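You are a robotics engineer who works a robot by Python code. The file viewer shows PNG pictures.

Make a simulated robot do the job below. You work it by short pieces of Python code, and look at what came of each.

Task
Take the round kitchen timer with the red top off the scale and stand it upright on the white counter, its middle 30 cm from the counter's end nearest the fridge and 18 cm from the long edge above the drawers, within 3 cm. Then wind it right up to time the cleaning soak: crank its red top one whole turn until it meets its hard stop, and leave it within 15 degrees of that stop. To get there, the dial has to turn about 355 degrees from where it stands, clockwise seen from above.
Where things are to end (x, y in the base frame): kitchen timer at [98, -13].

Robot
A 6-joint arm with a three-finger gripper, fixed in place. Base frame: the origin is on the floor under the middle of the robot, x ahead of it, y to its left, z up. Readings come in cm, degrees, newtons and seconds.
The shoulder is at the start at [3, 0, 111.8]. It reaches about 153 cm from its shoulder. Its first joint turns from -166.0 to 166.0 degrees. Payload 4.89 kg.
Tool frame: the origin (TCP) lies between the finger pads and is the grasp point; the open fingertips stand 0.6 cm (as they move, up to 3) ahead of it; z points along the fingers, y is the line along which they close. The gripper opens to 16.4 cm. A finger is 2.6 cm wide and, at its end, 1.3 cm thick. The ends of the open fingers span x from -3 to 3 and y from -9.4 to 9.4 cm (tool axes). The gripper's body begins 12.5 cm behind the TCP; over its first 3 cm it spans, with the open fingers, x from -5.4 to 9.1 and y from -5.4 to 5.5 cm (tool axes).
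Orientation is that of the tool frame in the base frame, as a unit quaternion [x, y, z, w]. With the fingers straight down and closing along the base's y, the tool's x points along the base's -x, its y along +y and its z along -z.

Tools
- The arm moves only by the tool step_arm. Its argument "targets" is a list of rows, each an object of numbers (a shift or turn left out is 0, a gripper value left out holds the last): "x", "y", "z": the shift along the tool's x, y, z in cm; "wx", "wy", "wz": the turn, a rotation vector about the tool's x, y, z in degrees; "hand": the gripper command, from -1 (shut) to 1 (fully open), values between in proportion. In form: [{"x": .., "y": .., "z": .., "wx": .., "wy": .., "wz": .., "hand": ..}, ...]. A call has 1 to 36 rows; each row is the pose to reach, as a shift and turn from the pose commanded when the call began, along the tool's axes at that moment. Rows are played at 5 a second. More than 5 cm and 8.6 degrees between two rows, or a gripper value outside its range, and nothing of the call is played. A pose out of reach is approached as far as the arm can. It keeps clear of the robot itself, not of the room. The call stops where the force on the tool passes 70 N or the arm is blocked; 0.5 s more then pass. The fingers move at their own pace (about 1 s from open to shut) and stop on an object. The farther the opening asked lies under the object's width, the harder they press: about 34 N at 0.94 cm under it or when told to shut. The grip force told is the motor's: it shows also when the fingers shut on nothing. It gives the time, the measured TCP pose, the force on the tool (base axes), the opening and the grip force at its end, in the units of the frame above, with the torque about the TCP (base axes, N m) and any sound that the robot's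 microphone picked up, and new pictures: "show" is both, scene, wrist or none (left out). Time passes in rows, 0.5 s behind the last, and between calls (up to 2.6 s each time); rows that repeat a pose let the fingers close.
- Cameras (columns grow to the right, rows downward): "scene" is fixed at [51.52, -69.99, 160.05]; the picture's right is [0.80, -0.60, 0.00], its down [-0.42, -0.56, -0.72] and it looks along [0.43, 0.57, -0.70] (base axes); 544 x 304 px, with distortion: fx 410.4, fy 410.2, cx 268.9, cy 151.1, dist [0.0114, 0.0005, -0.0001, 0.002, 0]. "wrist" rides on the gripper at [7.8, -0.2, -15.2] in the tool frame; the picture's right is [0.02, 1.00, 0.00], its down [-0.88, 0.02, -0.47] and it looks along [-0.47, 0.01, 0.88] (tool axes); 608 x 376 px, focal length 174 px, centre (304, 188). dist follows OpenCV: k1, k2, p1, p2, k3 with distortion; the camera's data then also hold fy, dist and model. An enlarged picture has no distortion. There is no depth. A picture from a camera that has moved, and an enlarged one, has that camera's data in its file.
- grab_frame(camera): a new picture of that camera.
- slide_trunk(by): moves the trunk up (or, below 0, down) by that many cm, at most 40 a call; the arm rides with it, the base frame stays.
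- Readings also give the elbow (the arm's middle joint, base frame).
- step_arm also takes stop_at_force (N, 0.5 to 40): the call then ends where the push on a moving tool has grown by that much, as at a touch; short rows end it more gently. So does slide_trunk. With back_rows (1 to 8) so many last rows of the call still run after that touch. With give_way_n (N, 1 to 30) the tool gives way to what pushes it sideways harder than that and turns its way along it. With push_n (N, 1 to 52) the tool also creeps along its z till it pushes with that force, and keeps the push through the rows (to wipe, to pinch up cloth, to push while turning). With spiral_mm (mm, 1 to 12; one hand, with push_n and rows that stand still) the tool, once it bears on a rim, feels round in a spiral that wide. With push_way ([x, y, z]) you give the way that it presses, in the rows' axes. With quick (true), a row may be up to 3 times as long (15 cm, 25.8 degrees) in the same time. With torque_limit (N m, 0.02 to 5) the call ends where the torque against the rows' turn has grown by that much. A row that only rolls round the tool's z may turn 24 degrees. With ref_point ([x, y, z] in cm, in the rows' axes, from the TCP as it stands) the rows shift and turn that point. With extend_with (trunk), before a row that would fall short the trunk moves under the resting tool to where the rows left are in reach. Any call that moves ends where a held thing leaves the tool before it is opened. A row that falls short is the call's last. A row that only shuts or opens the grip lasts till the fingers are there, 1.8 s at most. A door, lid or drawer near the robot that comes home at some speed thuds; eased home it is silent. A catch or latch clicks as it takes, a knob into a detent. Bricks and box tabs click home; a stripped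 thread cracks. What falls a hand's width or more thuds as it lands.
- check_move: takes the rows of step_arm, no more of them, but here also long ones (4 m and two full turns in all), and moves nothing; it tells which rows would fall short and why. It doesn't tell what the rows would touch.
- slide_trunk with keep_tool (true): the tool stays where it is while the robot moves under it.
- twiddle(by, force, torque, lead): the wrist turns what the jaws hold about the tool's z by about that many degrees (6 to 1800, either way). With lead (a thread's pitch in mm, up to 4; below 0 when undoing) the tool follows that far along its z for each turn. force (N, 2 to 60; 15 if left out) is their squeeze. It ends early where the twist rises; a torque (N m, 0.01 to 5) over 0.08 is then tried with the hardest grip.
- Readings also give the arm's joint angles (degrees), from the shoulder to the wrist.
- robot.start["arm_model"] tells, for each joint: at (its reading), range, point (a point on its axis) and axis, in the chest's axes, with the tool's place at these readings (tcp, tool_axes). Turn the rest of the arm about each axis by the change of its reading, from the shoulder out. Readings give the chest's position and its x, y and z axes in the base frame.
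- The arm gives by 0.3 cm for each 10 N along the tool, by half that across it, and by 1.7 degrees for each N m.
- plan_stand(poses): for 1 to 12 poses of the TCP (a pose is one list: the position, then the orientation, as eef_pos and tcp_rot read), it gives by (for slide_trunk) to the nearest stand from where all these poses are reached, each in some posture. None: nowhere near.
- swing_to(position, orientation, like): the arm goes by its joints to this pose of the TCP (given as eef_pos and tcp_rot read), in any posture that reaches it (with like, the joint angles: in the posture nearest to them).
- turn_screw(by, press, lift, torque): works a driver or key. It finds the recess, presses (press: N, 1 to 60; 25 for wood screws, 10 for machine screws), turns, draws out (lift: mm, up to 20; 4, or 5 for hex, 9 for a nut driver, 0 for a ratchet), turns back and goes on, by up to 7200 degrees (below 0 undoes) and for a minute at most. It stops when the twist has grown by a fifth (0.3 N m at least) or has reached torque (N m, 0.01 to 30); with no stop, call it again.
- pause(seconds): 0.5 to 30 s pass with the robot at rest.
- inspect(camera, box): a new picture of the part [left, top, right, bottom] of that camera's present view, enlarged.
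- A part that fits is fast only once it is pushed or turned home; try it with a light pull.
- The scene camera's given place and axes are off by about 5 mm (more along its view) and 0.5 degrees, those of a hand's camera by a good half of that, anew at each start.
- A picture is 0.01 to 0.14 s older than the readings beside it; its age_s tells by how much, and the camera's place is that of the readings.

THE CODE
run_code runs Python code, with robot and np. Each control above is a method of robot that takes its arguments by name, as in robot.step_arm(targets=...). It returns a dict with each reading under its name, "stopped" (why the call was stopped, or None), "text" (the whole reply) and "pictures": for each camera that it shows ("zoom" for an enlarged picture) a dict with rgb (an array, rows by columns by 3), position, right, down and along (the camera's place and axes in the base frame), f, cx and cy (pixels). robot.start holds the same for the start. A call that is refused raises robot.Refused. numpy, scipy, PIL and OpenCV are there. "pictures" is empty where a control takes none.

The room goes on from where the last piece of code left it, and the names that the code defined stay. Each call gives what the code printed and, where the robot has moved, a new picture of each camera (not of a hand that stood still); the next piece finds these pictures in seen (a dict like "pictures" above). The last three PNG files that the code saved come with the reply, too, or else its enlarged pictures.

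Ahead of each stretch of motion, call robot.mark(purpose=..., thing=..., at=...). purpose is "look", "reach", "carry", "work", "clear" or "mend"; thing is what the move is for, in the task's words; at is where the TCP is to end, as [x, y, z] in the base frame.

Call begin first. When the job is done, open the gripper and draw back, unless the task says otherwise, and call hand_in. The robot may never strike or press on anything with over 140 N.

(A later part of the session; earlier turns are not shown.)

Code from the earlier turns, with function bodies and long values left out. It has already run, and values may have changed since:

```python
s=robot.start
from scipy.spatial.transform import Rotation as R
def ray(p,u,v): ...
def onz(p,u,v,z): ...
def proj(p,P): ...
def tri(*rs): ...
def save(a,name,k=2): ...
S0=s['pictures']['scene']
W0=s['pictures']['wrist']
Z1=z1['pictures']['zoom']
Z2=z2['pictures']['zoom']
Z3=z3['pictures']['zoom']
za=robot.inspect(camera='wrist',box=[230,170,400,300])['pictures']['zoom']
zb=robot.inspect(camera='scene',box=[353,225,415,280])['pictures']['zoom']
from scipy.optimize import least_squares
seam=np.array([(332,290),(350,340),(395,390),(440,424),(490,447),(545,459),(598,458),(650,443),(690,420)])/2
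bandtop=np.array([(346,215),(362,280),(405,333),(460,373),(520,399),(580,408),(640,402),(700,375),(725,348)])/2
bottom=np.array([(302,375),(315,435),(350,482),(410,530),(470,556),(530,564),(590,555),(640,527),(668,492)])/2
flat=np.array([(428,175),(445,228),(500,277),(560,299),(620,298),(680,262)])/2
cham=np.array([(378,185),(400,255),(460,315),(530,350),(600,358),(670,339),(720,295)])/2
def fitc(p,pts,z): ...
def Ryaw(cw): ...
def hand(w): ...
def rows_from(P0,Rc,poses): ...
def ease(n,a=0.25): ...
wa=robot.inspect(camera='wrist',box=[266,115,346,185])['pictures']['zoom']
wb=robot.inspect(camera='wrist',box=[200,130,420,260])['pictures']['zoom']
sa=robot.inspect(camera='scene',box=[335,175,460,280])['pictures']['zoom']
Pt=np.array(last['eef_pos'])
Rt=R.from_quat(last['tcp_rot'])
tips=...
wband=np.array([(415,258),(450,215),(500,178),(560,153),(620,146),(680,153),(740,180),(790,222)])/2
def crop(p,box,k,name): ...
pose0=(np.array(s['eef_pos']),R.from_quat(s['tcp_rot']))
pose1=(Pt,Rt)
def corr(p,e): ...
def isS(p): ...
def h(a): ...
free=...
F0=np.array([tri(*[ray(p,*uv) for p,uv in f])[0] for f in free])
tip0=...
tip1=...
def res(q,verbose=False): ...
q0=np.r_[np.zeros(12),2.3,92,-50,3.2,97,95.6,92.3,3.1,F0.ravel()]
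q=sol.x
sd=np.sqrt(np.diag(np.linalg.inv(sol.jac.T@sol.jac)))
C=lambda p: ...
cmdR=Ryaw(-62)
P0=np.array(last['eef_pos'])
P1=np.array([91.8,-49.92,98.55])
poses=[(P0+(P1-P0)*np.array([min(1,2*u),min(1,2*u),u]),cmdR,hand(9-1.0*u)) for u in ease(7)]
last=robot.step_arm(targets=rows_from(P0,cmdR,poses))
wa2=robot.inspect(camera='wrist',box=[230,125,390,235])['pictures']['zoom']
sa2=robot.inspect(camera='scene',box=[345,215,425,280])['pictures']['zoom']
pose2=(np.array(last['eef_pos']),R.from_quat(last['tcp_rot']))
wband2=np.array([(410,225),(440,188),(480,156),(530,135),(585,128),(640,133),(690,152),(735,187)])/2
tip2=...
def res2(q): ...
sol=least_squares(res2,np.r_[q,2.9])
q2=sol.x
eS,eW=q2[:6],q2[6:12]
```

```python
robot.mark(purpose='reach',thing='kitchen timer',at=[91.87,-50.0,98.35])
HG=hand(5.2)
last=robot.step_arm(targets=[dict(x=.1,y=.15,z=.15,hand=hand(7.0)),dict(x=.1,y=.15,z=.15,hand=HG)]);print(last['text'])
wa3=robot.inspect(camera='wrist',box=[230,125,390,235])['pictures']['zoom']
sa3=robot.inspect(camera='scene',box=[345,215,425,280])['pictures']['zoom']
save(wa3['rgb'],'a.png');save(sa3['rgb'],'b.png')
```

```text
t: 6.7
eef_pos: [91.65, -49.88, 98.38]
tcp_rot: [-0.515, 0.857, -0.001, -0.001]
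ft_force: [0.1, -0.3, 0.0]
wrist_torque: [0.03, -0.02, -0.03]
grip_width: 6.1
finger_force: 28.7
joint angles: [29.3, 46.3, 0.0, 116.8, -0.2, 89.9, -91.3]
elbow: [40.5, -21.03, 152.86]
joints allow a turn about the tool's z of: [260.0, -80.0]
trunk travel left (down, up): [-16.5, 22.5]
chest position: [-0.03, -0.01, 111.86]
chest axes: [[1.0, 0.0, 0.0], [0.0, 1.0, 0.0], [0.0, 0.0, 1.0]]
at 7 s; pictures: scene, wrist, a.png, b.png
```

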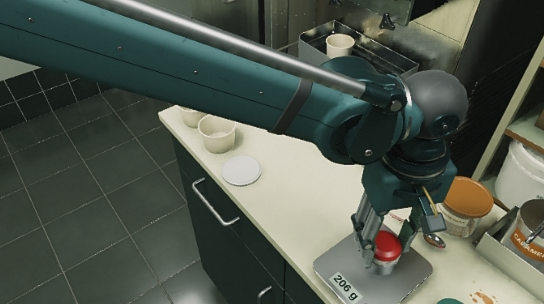

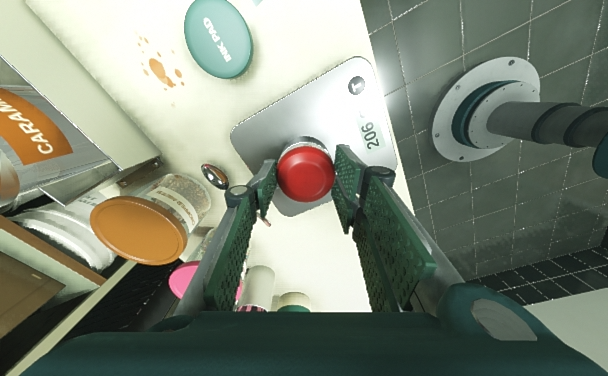

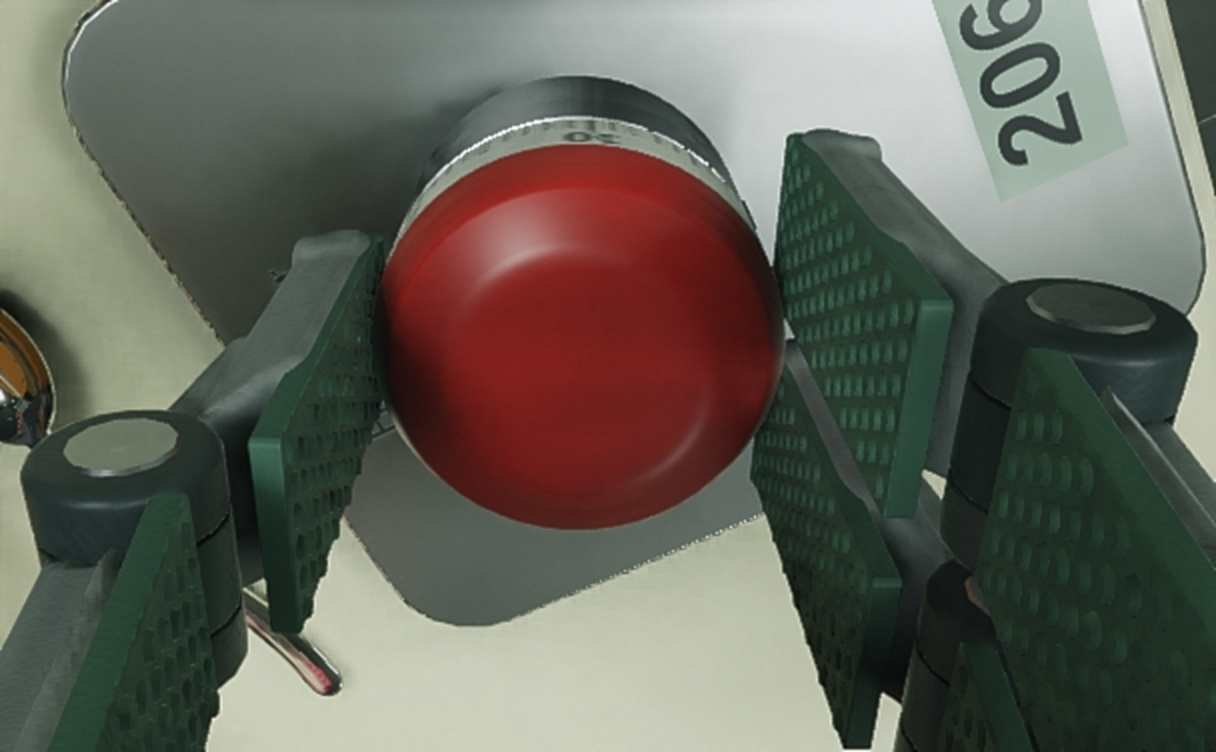

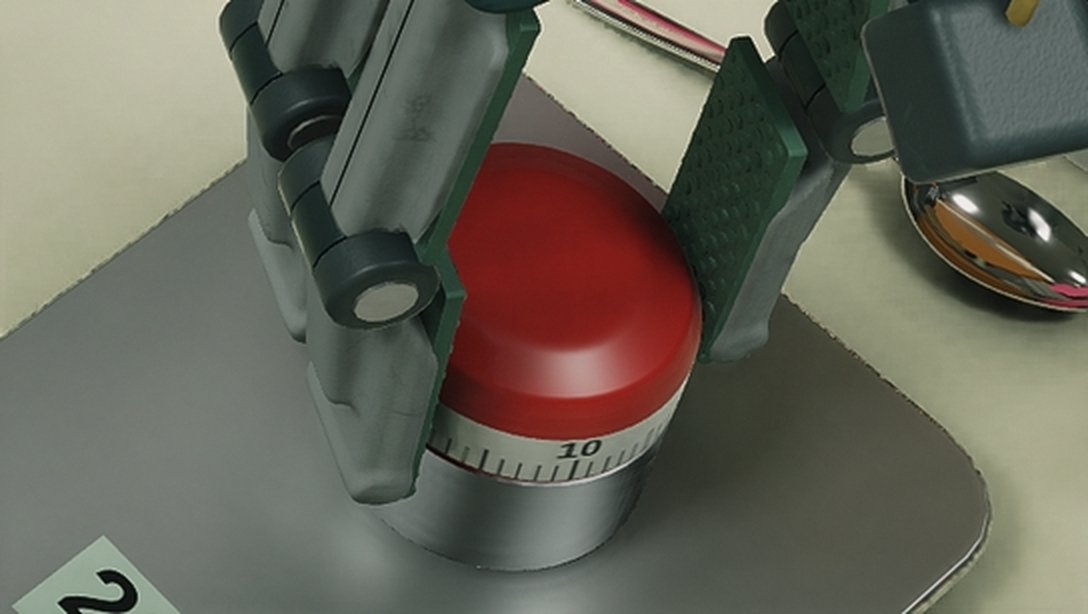

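```python
def dial_in_tool(p,pts,rd):
    P=np.array(rd['eef_pos']);Rt=R.from_quat(rd['tcp_rot']);cp=C(p)
    rs=[ray(cp,*uv) for uv in pts];rs=[(Rt.inv().apply(o-P),Rt.inv().apply(d)) for o,d in rs]
    def f(q):return [np.linalg.norm((o+d*(q[2]-o[2])/d[2])[:2]-q[:2])-3.13 for o,d in rs]+[(q[2]-1.8)*.5]
    return least_squares(f,[0,0,1.8]).x
wband3=np.array([(405,238),(435,201),(475,170),(525,149),(580,143),(635,149),(685,168),(730,202)])/2
print('dial in tool',dial_in_tool(wa3,wband3,last))
from scipy.interpolate import PchipInterpolator
P0=np.array([91.75,-49.92,98.36]);P1=np.array([98,-13,97.4])
n=18;t=np.arange(1,n+1)/n
uu=PchipInterpolator([0,.1,.25,.5,.75,.9,1],[0,0,.12,.52,.92,1,1])(t)
zz=PchipInterpolator([0,.06,.25,.5,.7,.92,1],[P0[2],P0[2]+.7,102.8,103,102,98,P1[2]])(t)
poses=[(np.r_[(P0+(P1-P0)*u)[:2],z],Ryaw(-62-21*u),HG) for u,z in zip(uu,zz)]
robot.mark(purpose='carry',thing='kitchen timer',at=[98,-13,96.4])
last=robot.step_arm(targets=rows_from(P0,cmdR,poses));print(last['text'])
cmdR=Ryaw(-83)
wa4=robot.inspect(camera='wrist',box=[230,125,390,235])['pictures']['zoom']
sa4=robot.inspect(camera='scene',box=[245,105,335,175])['pictures']['zoom']
save(wa4['rgb'],'a.png');save(sa4['rgb'],'b.png')
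```

```text
dial in tool [-0.02639372 -0.05417634  1.8110089 ]
t: 10.7
eef_pos: [97.96, -12.88, 97.47]
tcp_rot: [-0.661, 0.75, 0.002, -0.001]
ft_force: [-0.3, 0.4, -1.8]
wrist_torque: [-0.02, 0.0, -0.03]
grip_width: 6.1
finger_force: 28.4
joint angles: [7.8, 41.7, 0.0, 121.9, 0.0, 90.2, -90.6]
elbow: [42.18, -5.57, 156.31]
joints allow a turn about the tool's z of: [260.0, -80.0]
trunk travel left (down, up): [-16.5, 22.5]
chest position: [-0.01, -0.01, 111.86]
chest axes: [[1.0, 0.0, -0.0002], [0.0, 1.0, 0.0001], [0.0002, -0.0001, 1.0]]
at 11 s; pictures: scene, wrist, a.png, b.png
```

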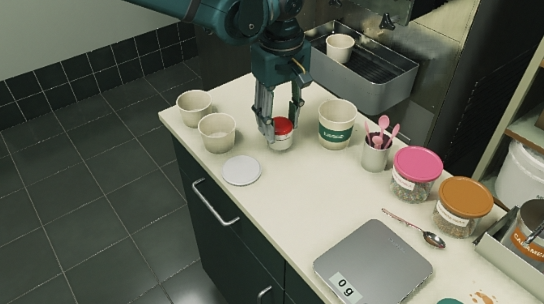

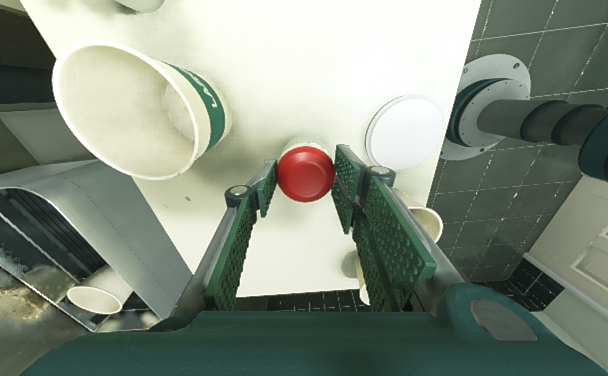

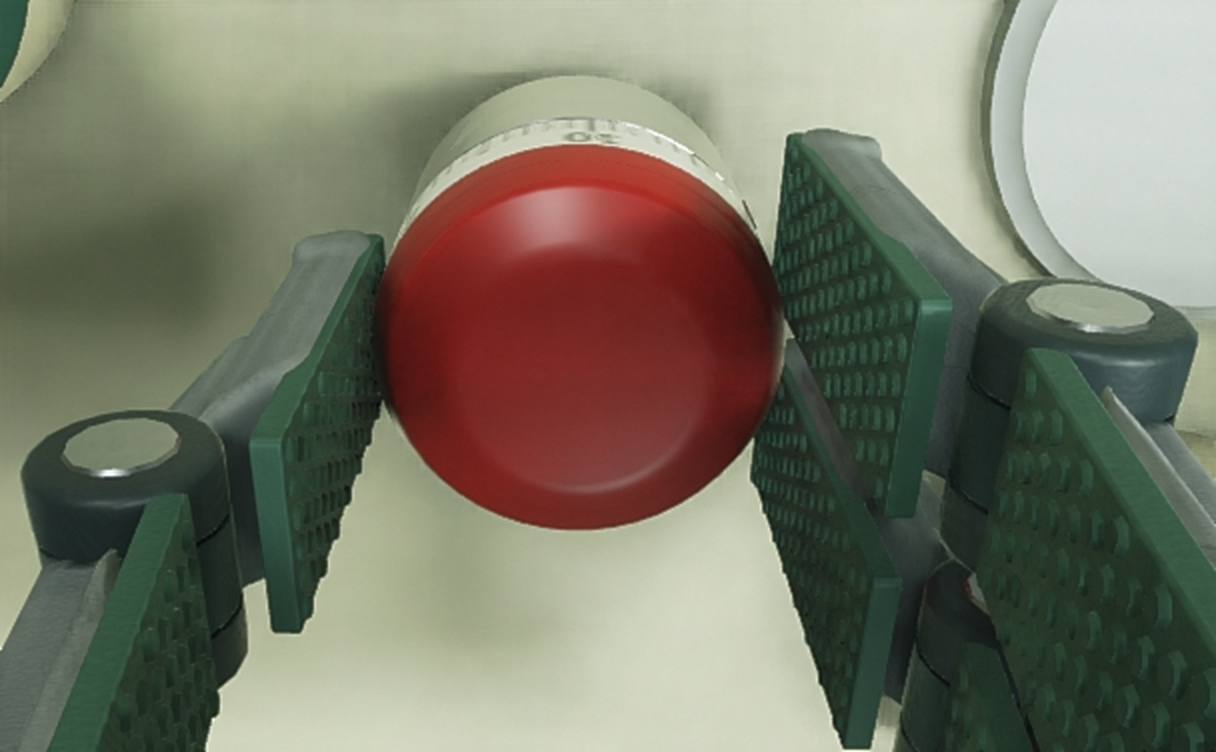

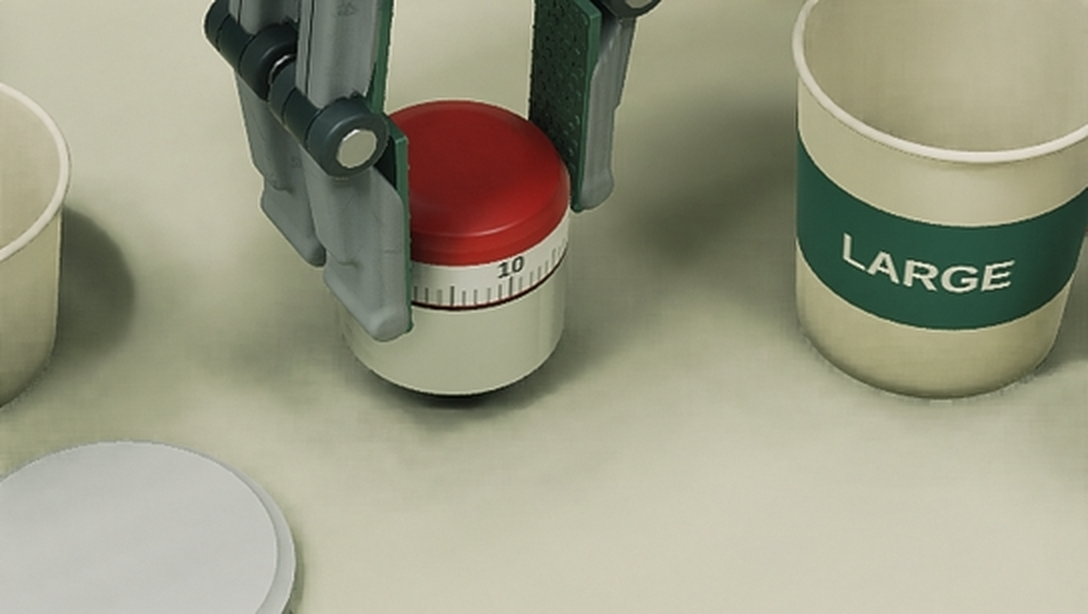

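```python
robot.mark(purpose='carry',thing='kitchen timer',at=[98,-13,96.4])
last=robot.step_arm(targets=[dict(z=z,hand=HG) for z in (.4,.7,.9,1.1,1.3,1.5,1.7)],stop_at_force=5);print(last['text'])
def look(k=''):
    a=robot.inspect(camera='wrist',box=[230,125,390,235])['pictures']['zoom']
    b=robot.inspect(camera='scene',box=[250,108,315,160])['pictures']['zoom']
    save(a['rgb'],'a.png');save(b['rgb'],'b.png');return a,b
wa5,sa5=look()
```

```text
t: 12.3
eef_pos: [97.95, -12.92, 96.55]
tcp_rot: [-0.661, 0.75, 0.002, -0.001]
ft_force: [-0.2, 0.9, -1.3]
wrist_torque: [0.03, 0.03, -0.01]
grip_width: 6.1
finger_force: 28.4
joint angles: [7.8, 42.2, 0.0, 122.6, 0.0, 90.2, -90.5]
elbow: [42.69, -5.47, 155.36]
joints allow a turn about the tool's z of: [260.0, -80.0]
trunk travel left (down, up): [-16.6, 22.4]
chest position: [-0.03, -0.01, 111.86]
chest axes: [[1.0, 0.0, 0.0], [0.0, 1.0, 0.0], [0.0, 0.0, 1.0]]
stopped in row 5: the force on the tool changed by as much as was asked; the commanded pose now lies on the row's line, as far along as the tool got
at 12 s; pictures: scene, wrist, a.png, b.png
```

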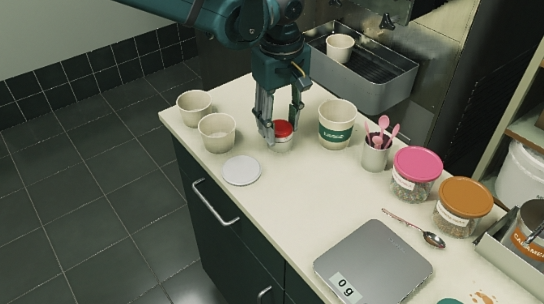

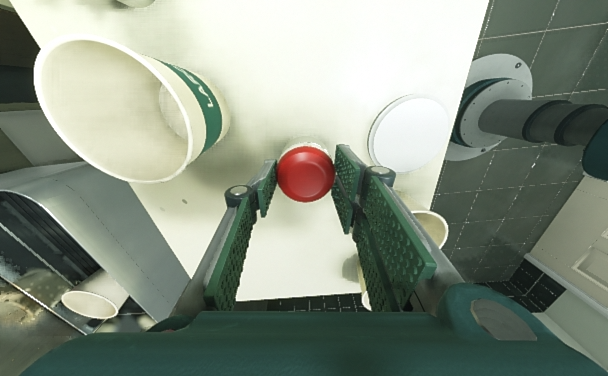

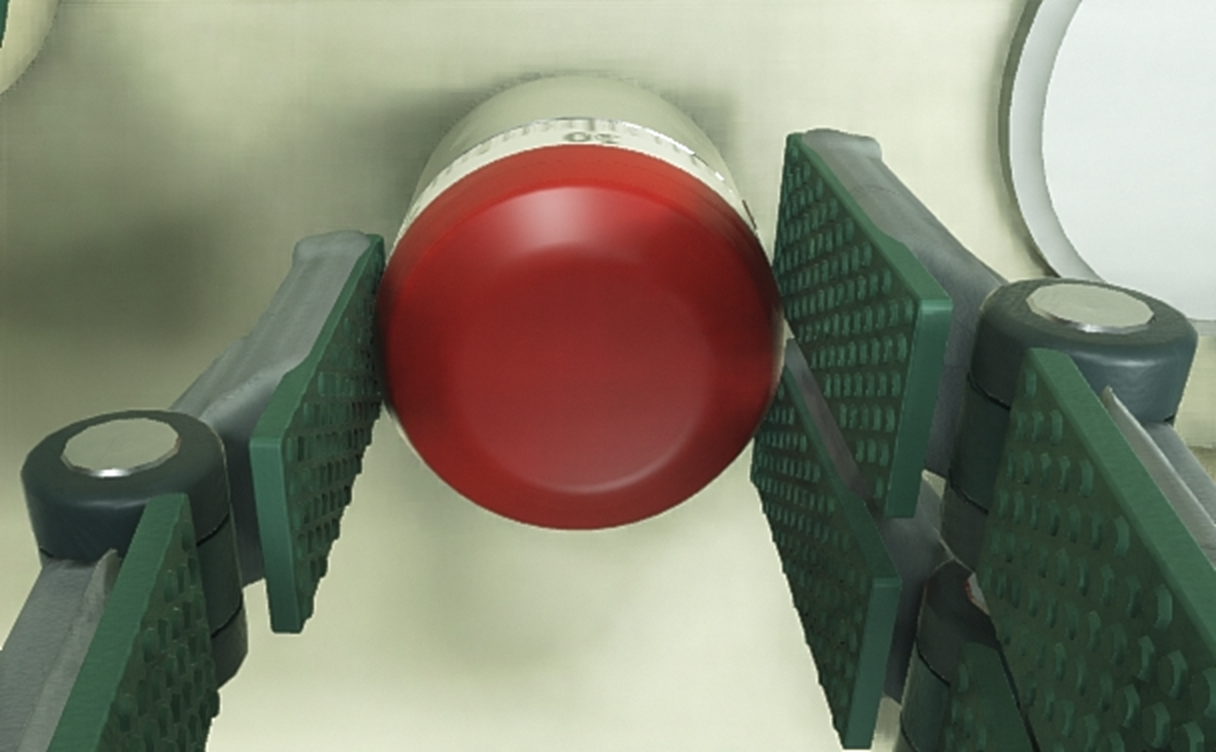

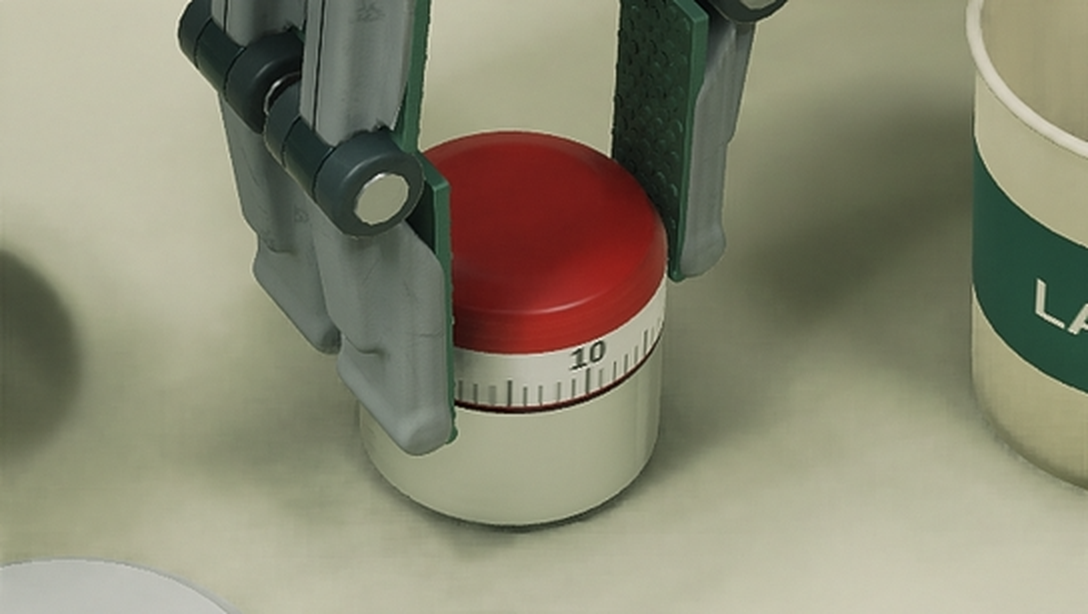

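```python
robot.mark(purpose='work',thing="kitchen timer's red top",at=[98,-13,96.4])
rows=[dict(wz=a,hand=HG) for a in (0,0,0,5,15,27,39,51,63,75)]
last=robot.step_arm(targets=rows,push_n=14,torque_limit=0.35);print(last['text'])
wa6,sa6=look()
```

```text
t: 14.7
eef_pos: [97.96, -12.92, 96.53]
tcp_rot: [-0.071, 0.997, -0.001, 0.0]
ft_force: [0.6, 0.5, 9.9]
wrist_torque: [-0.01, 0.1, -0.03]
grip_width: 6.1
finger_force: 28.5
joint angles: [7.7, 42.3, 0.0, 122.6, -0.2, 90.1, -15.8]
elbow: [42.69, -5.47, 155.36]
joints allow a turn about the tool's z of: [180.0, -150.0]
trunk travel left (down, up): [-16.6, 22.4]
chest position: [-0.07, -0.0, 111.86]
chest axes: [[1.0, 0.0, 0.0004], [0.0, 1.0, -0.0001], [-0.0004, 0.0001, 1.0]]
at 15 s; pictures: scene, wrist, a.png, b.png
```

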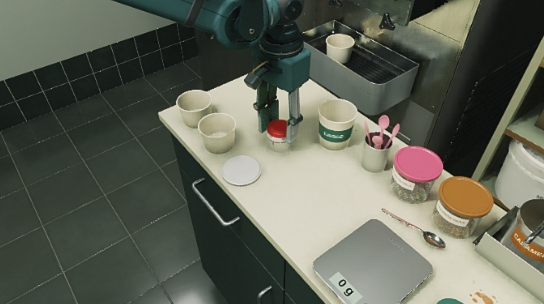

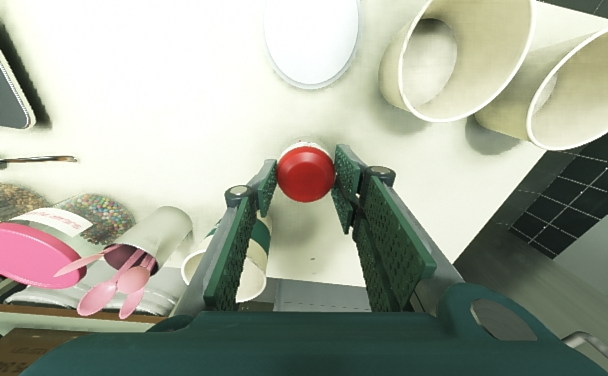

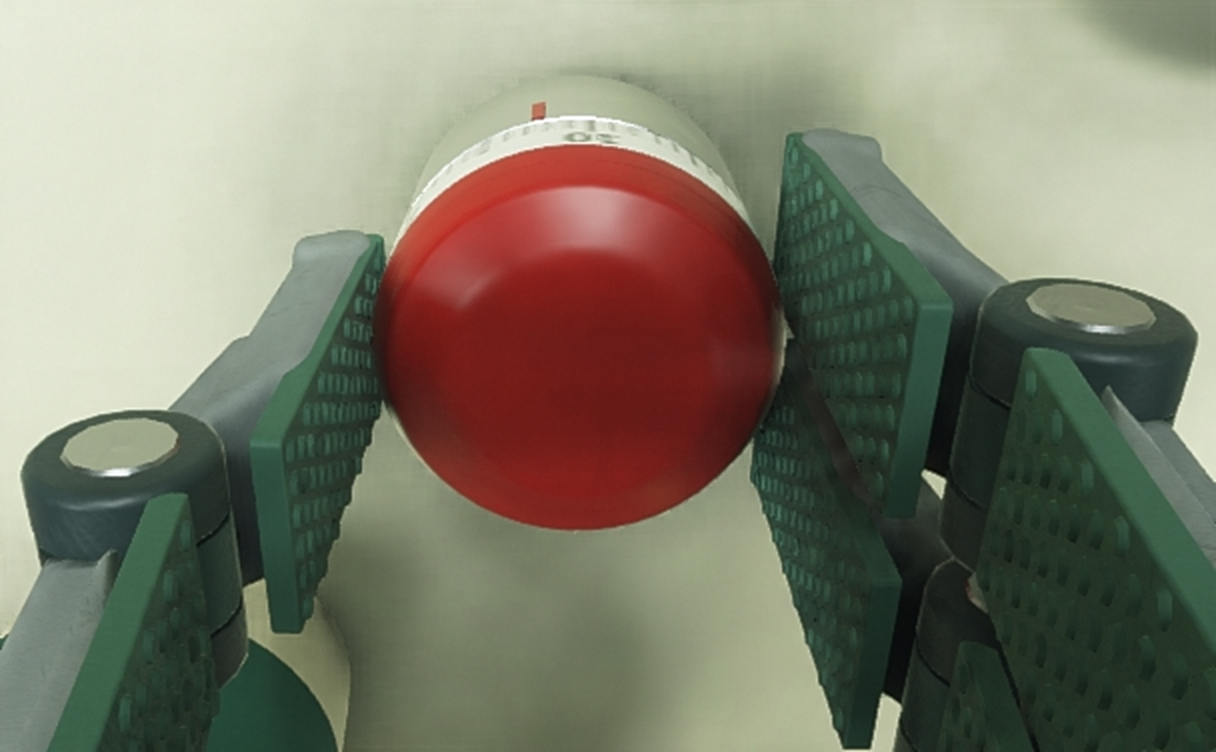

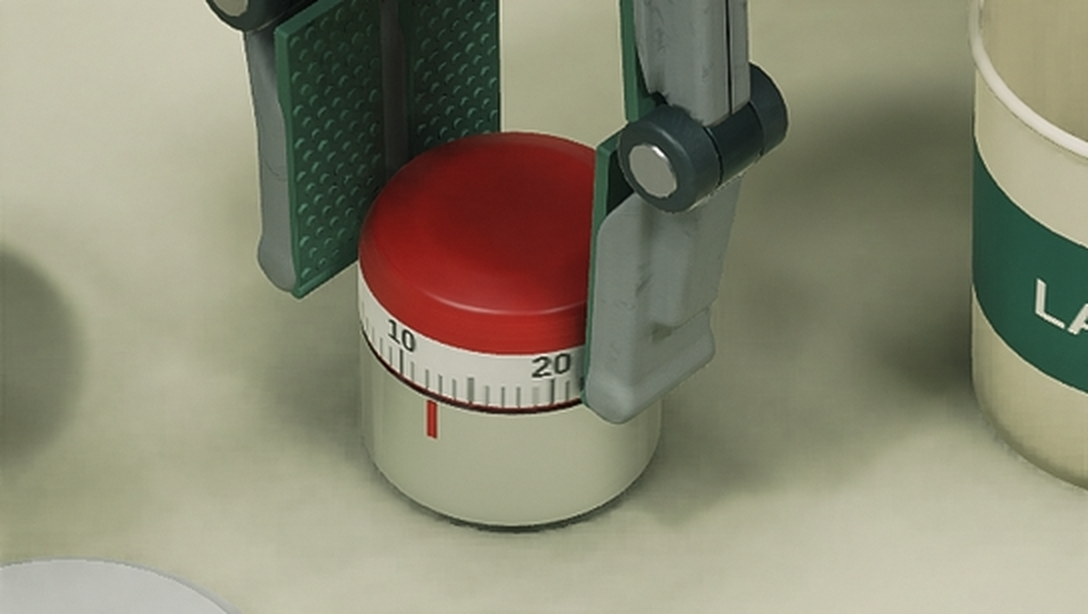

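```python
robot.mark(purpose='work',thing="kitchen timer's red top",at=[98,-13,96.5])
rows=[dict(wz=float(170*u),hand=HG) for u in ease(15,.15)]
last=robot.step_arm(targets=rows,push_n=14,torque_limit=0.35);print(last['text'])
wa7,sa7=look()
```

```text
t: 18.1
eef_pos: [97.95, -12.94, 96.53]
tcp_rot: [0.988, 0.155, 0.002, -0.002]
ft_force: [0.8, -0.9, 12.8]
wrist_torque: [0.03, 0.1, 0.03]
grip_width: 6.1
finger_force: 28.1
joint angles: [7.8, 42.2, 0.0, 122.7, 0.2, 89.9, 154.3]
elbow: [42.17, -5.31, 155.79]
joints allow a turn about the tool's z of: [10.0, -320.0]
trunk travel left (down, up): [-16.6, 22.4]
chest position: [-0.08, -0.0, 111.87]
chest axes: [[1.0, 0.0, 0.0005], [0.0, 1.0, -0.0001], [-0.0005, 0.0001, 1.0]]
at 18 s; pictures: scene, wrist, a.png, b.png
```

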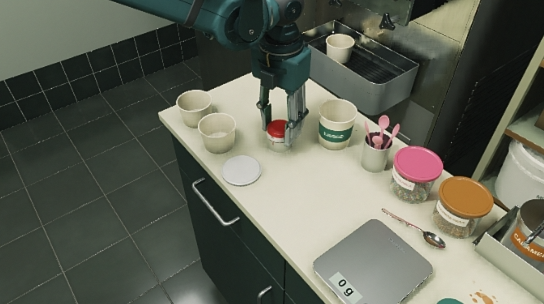

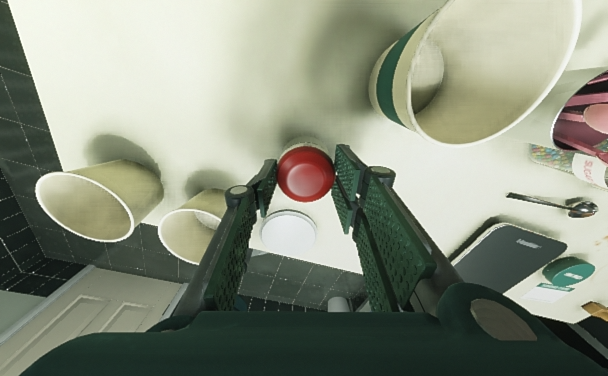

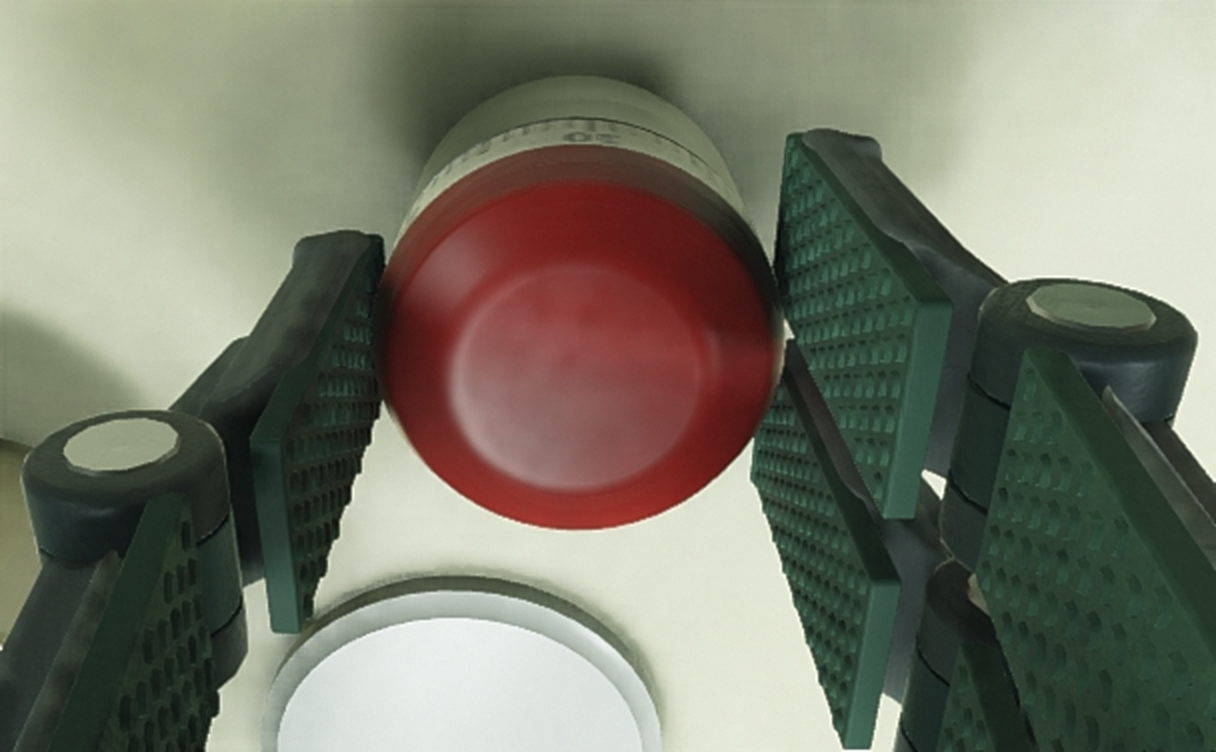

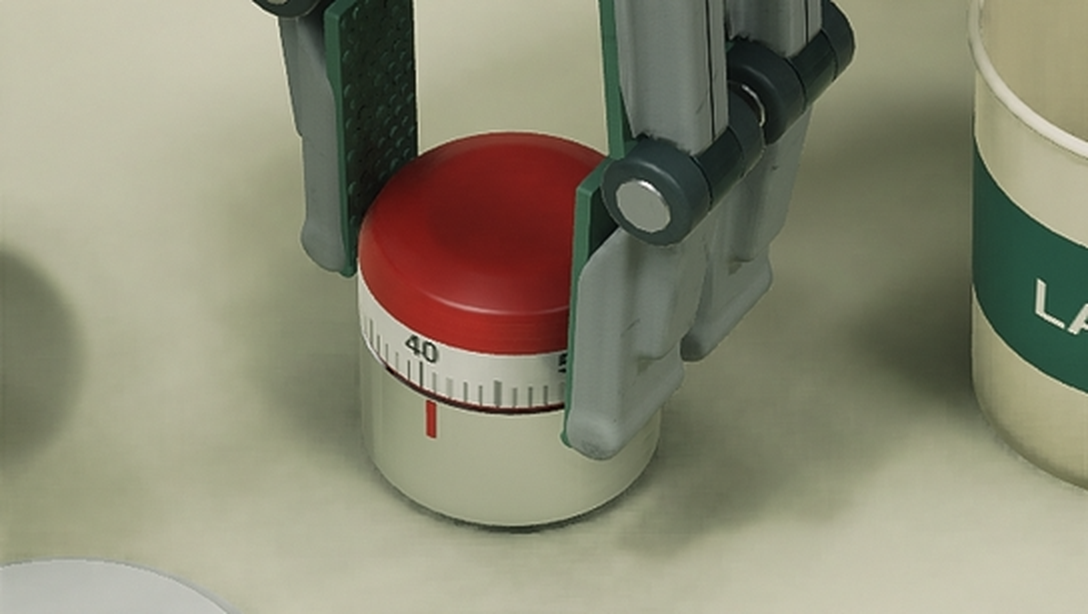

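```python
robot.mark(purpose='work',thing="kitchen timer's red top",at=[98,-13,96.5])
HO=hand(7.9)
rows=[dict(z=-.36,hand=HG),dict(z=-.36,hand=HO)]+[dict(z=-.36,wz=float(-115*u),hand=HO) for u in ease(8,.2)]
last=robot.step_arm(targets=rows);print(last['text'])
wa8,sa8=look()
```

```text
t: 20.9
eef_pos: [98.08, -13.08, 96.3]
tcp_rot: [0.398, 0.917, 0.002, 0.001]
ft_force: [1.1, -0.7, -0.2]
wrist_torque: [0.0, 0.01, 0.01]
grip_width: 7.87
finger_force: 0.0
joint angles: [7.9, 42.2, 0.0, 122.7, 0.1, 89.9, 39.1]
elbow: [42.3, -5.43, 155.61]
joints allow a turn about the tool's z of: [130.0, -210.0]
trunk travel left (down, up): [-16.6, 22.4]
chest position: [-0.03, -0.01, 111.86]
chest axes: [[1.0, 0.0, 0.0], [0.0, 1.0, 0.0], [0.0, 0.0, 1.0]]
at 21 s; pictures: scene, wrist, a.png, b.png
```

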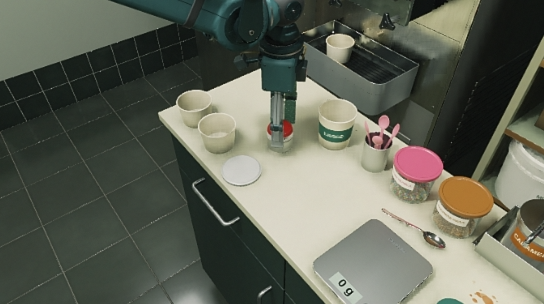

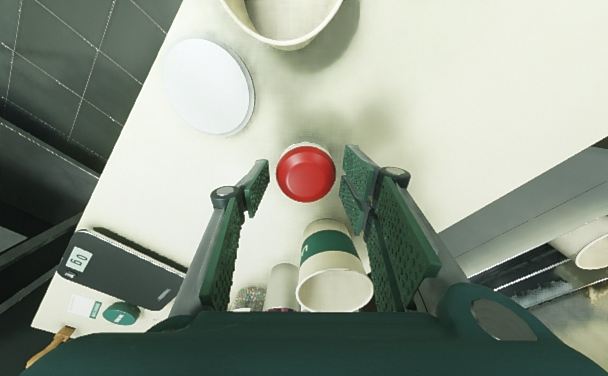

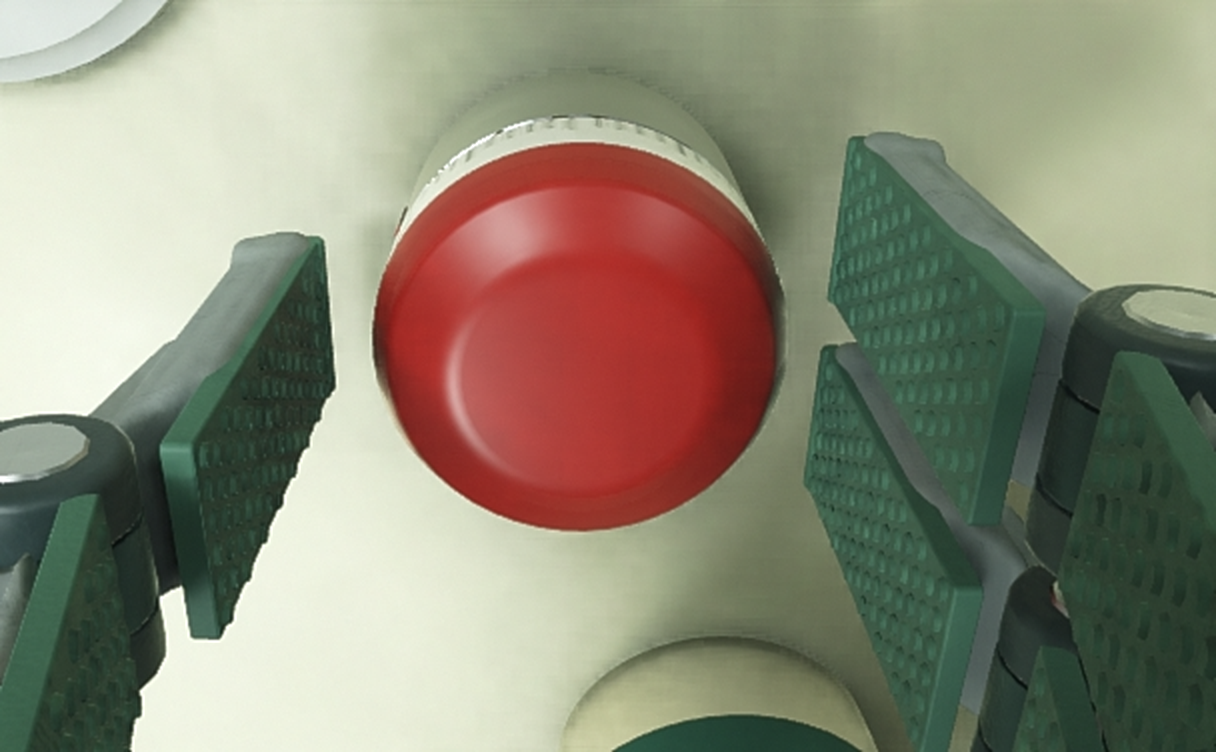

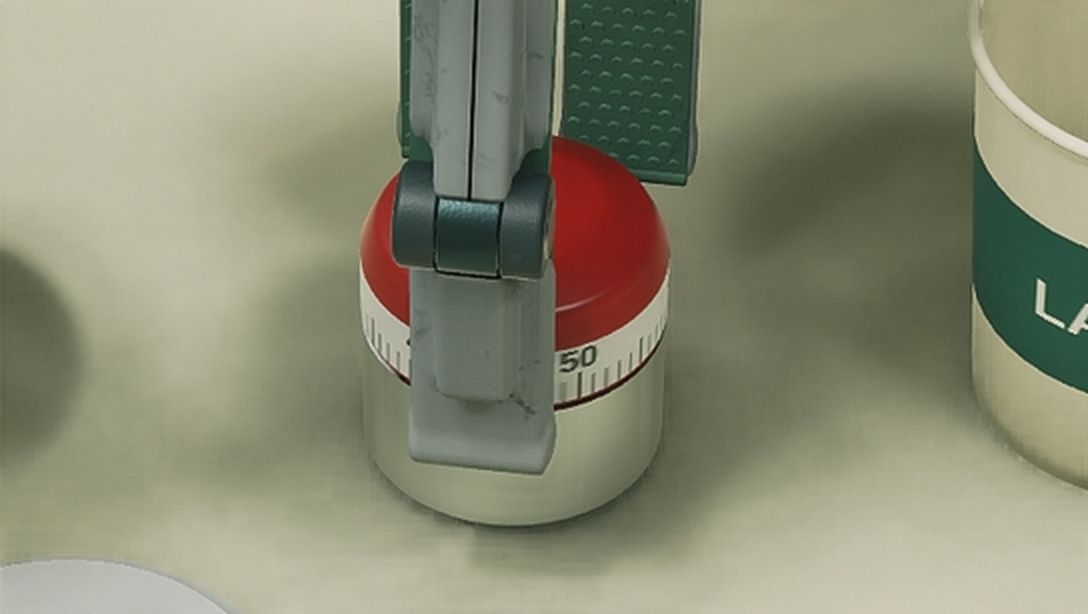

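```python
robot.mark(purpose='work',thing="kitchen timer's red top",at=[98,-13,96.5])
last=robot.step_arm(targets=[dict(z=-.18,hand=hand(7.0)),dict(z=-.18,hand=HG)]);print(last['text'])
assert 5.8<last['grip_width']<6.4
ang=[0,0,5,16,29,42,55,68,80,90,97,102,105,107,109,111,113,115,117,119,121]
last=robot.step_arm(targets=[dict(wz=a,hand=HG) for a in ang],push_n=15,torque_limit=0.13);print(last['text'])
wa9,sa9=look()
```

```text
t: 21.5
eef_pos: [97.96, -13.08, 96.64]
tcp_rot: [0.399, 0.917, 0.001, 0.001]
ft_force: [-0.2, 0.5, 0.5]
wrist_torque: [-0.01, -0.05, 0.04]
grip_width: 6.16
finger_force: 30.5
joint angles: [7.9, 42.1, 0.0, 122.5, 0.1, 89.9, 39.2]
elbow: [42.41, -5.48, 155.67]
joints allow a turn about the tool's z of: [130.0, -210.0]
trunk travel left (down, up): [-16.6, 22.4]
chest position: [-0.03, -0.01, 111.86]
chest axes: [[1.0, 0.0, 0.0], [0.0, 1.0, 0.0], [0.0, 0.0, 1.0]]
t: 25.6
eef_pos: [97.91, -12.96, 96.66]
tcp_rot: [0.983, 0.186, 0.0, 0.001]
ft_force: [0.0, -0.5, 1.7]
wrist_torque: [0.0, 0.01, 0.01]
grip_width: 6.16
finger_force: 30.2
joint angles: [7.8, 42.1, 0.0, 122.6, -0.2, 90.0, 150.8]
elbow: [42.41, -5.48, 155.67]
joints allow a turn about the tool's z of: [20.0, -320.0]
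trunk travel left (down, up): [-16.5, 22.5]
chest position: [-0.04, -0.01, 111.85]
chest axes: [[1.0, 0.0, 0.0001], [0.0, 1.0, 0.0], [-0.0001, 0.0, 1.0]]
stopped in row 18: the torque grew by the amount asked; the commanded pose is now the measured one
at 26 s; pictures: scene, wrist, a.png, b.png
```

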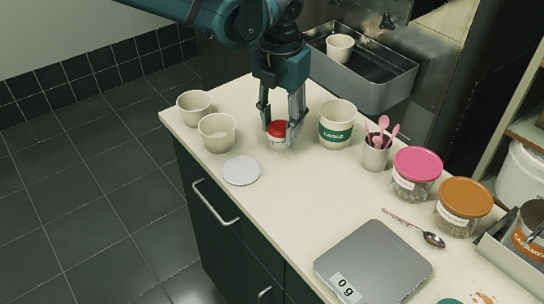

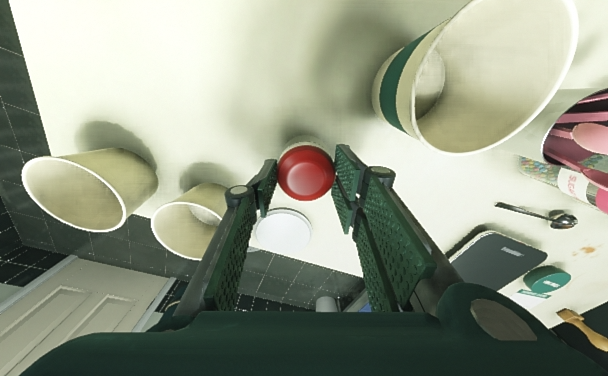

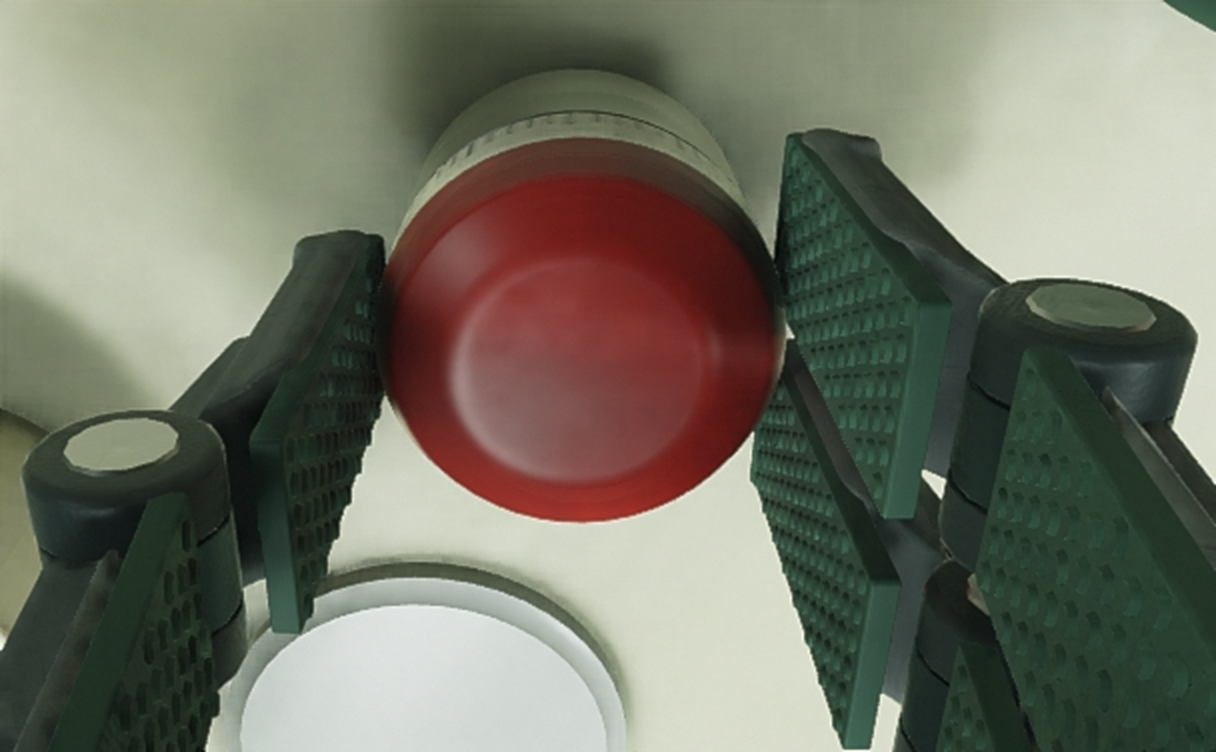

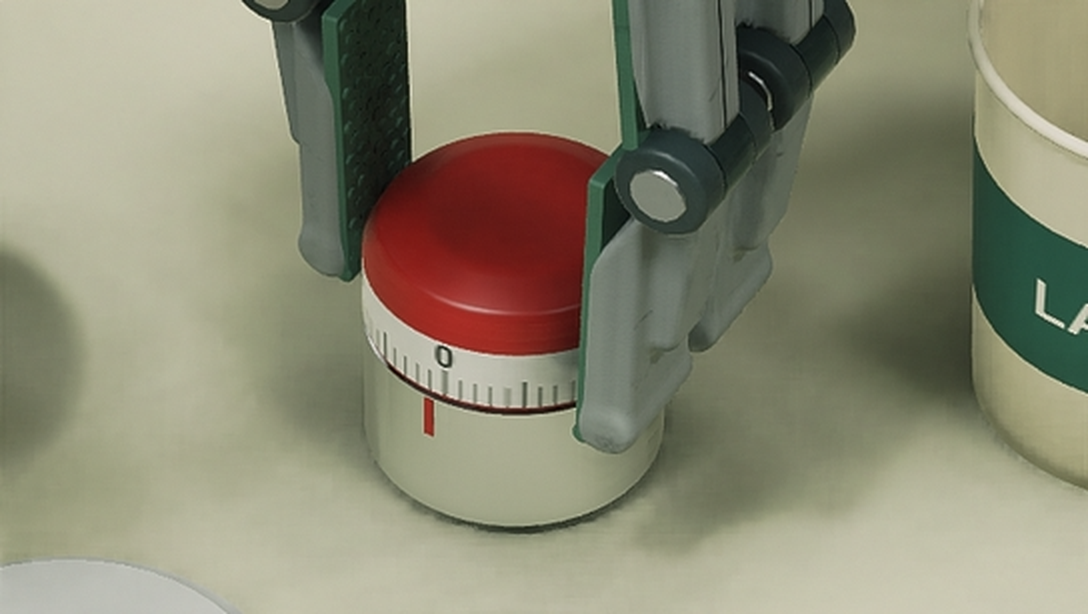

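```python
P0=np.array(last['eef_pos']);Rc=R.from_quat(last['tcp_rot'])
P1=P0+[-5,0,16]
robot.mark(purpose='clear',thing='kitchen timer',at=P1.tolist())
poses=[(P0,Rc,hand(8.5))]+[(P0+(P1-P0)*np.array([u**3,0,u]),Rc,hand(8.5+2.5*u)) for u in ease(8)]
last=robot.step_arm(targets=rows_from(P0,Rc,poses));print(last['text'])
wa10,sa10=look()
im=sa10['rgb'].astype(int);m=(im[...,0]>1.8*im[...,1])&(im[...,0]>70);m[180:]=0
v,u=np.nonzero(m);print('red top centre',onz(C(sa10),u.mean(),v.mean(),95.1))
```

```text
t: 28.3
eef_pos: [93.11, -12.85, 112.36]
tcp_rot: [0.983, 0.184, -0.001, 0.002]
ft_force: [1.5, -0.4, -0.4]
wrist_torque: [0.01, 0.01, 0.0]
grip_width: 10.87
finger_force: 0.1
joint angles: [8.1, 30.7, 0.0, 112.2, -0.2, 89.9, 150.7]
elbow: [33.01, -4.27, 162.84]
joints allow a turn about the tool's z of: [20.0, -320.0]
trunk travel left (down, up): [-16.5, 22.5]
chest position: [-0.02, -0.01, 111.86]
chest axes: [[1.0, 0.0, -0.0001], [0.0, 1.0, 0.0], [0.0001, 0.0, 1.0]]
red top centre [ 97.9218875  -13.16545995  95.1       ]
at 28 s; pictures: scene, wrist, a.png, b.png
```

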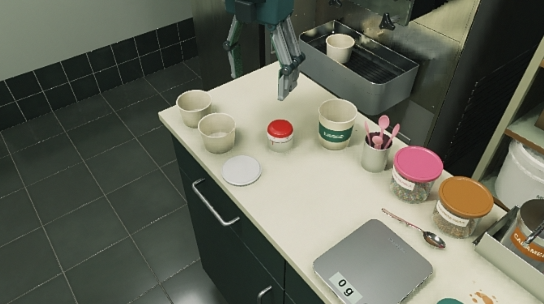

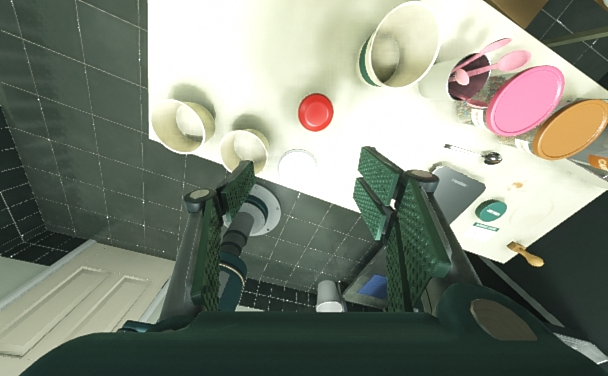

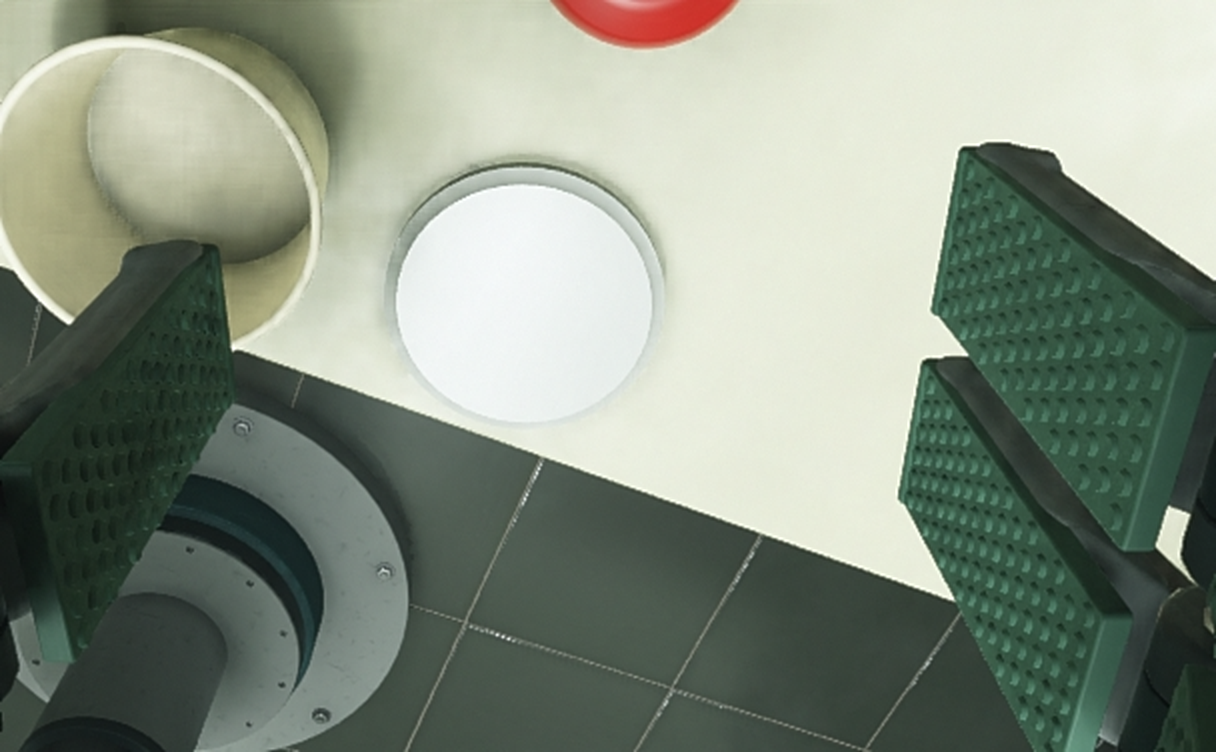

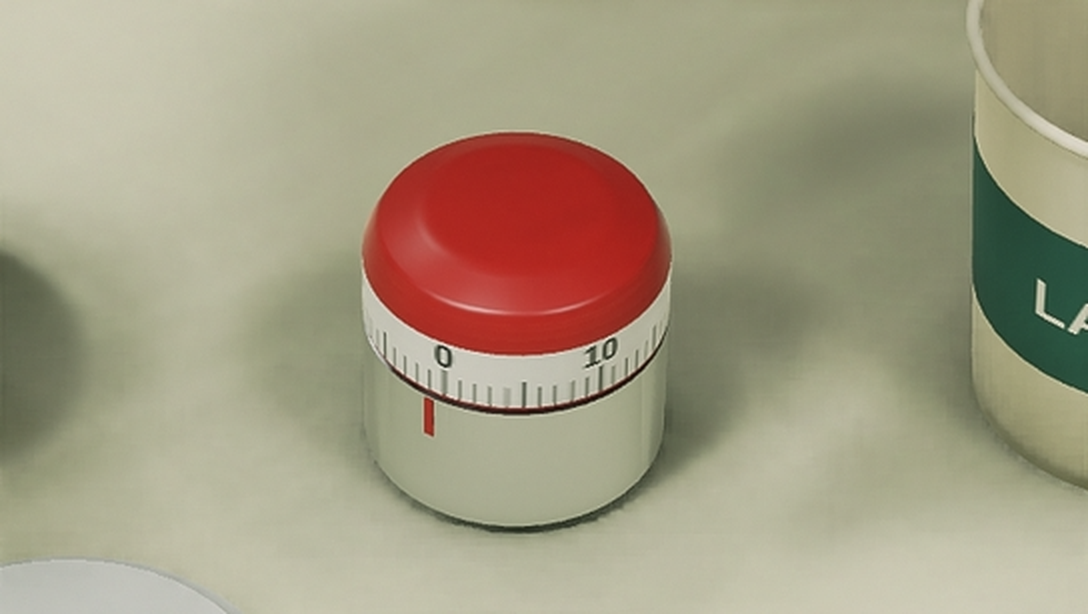

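Request:
hand_in()

```text
Handed in.
```

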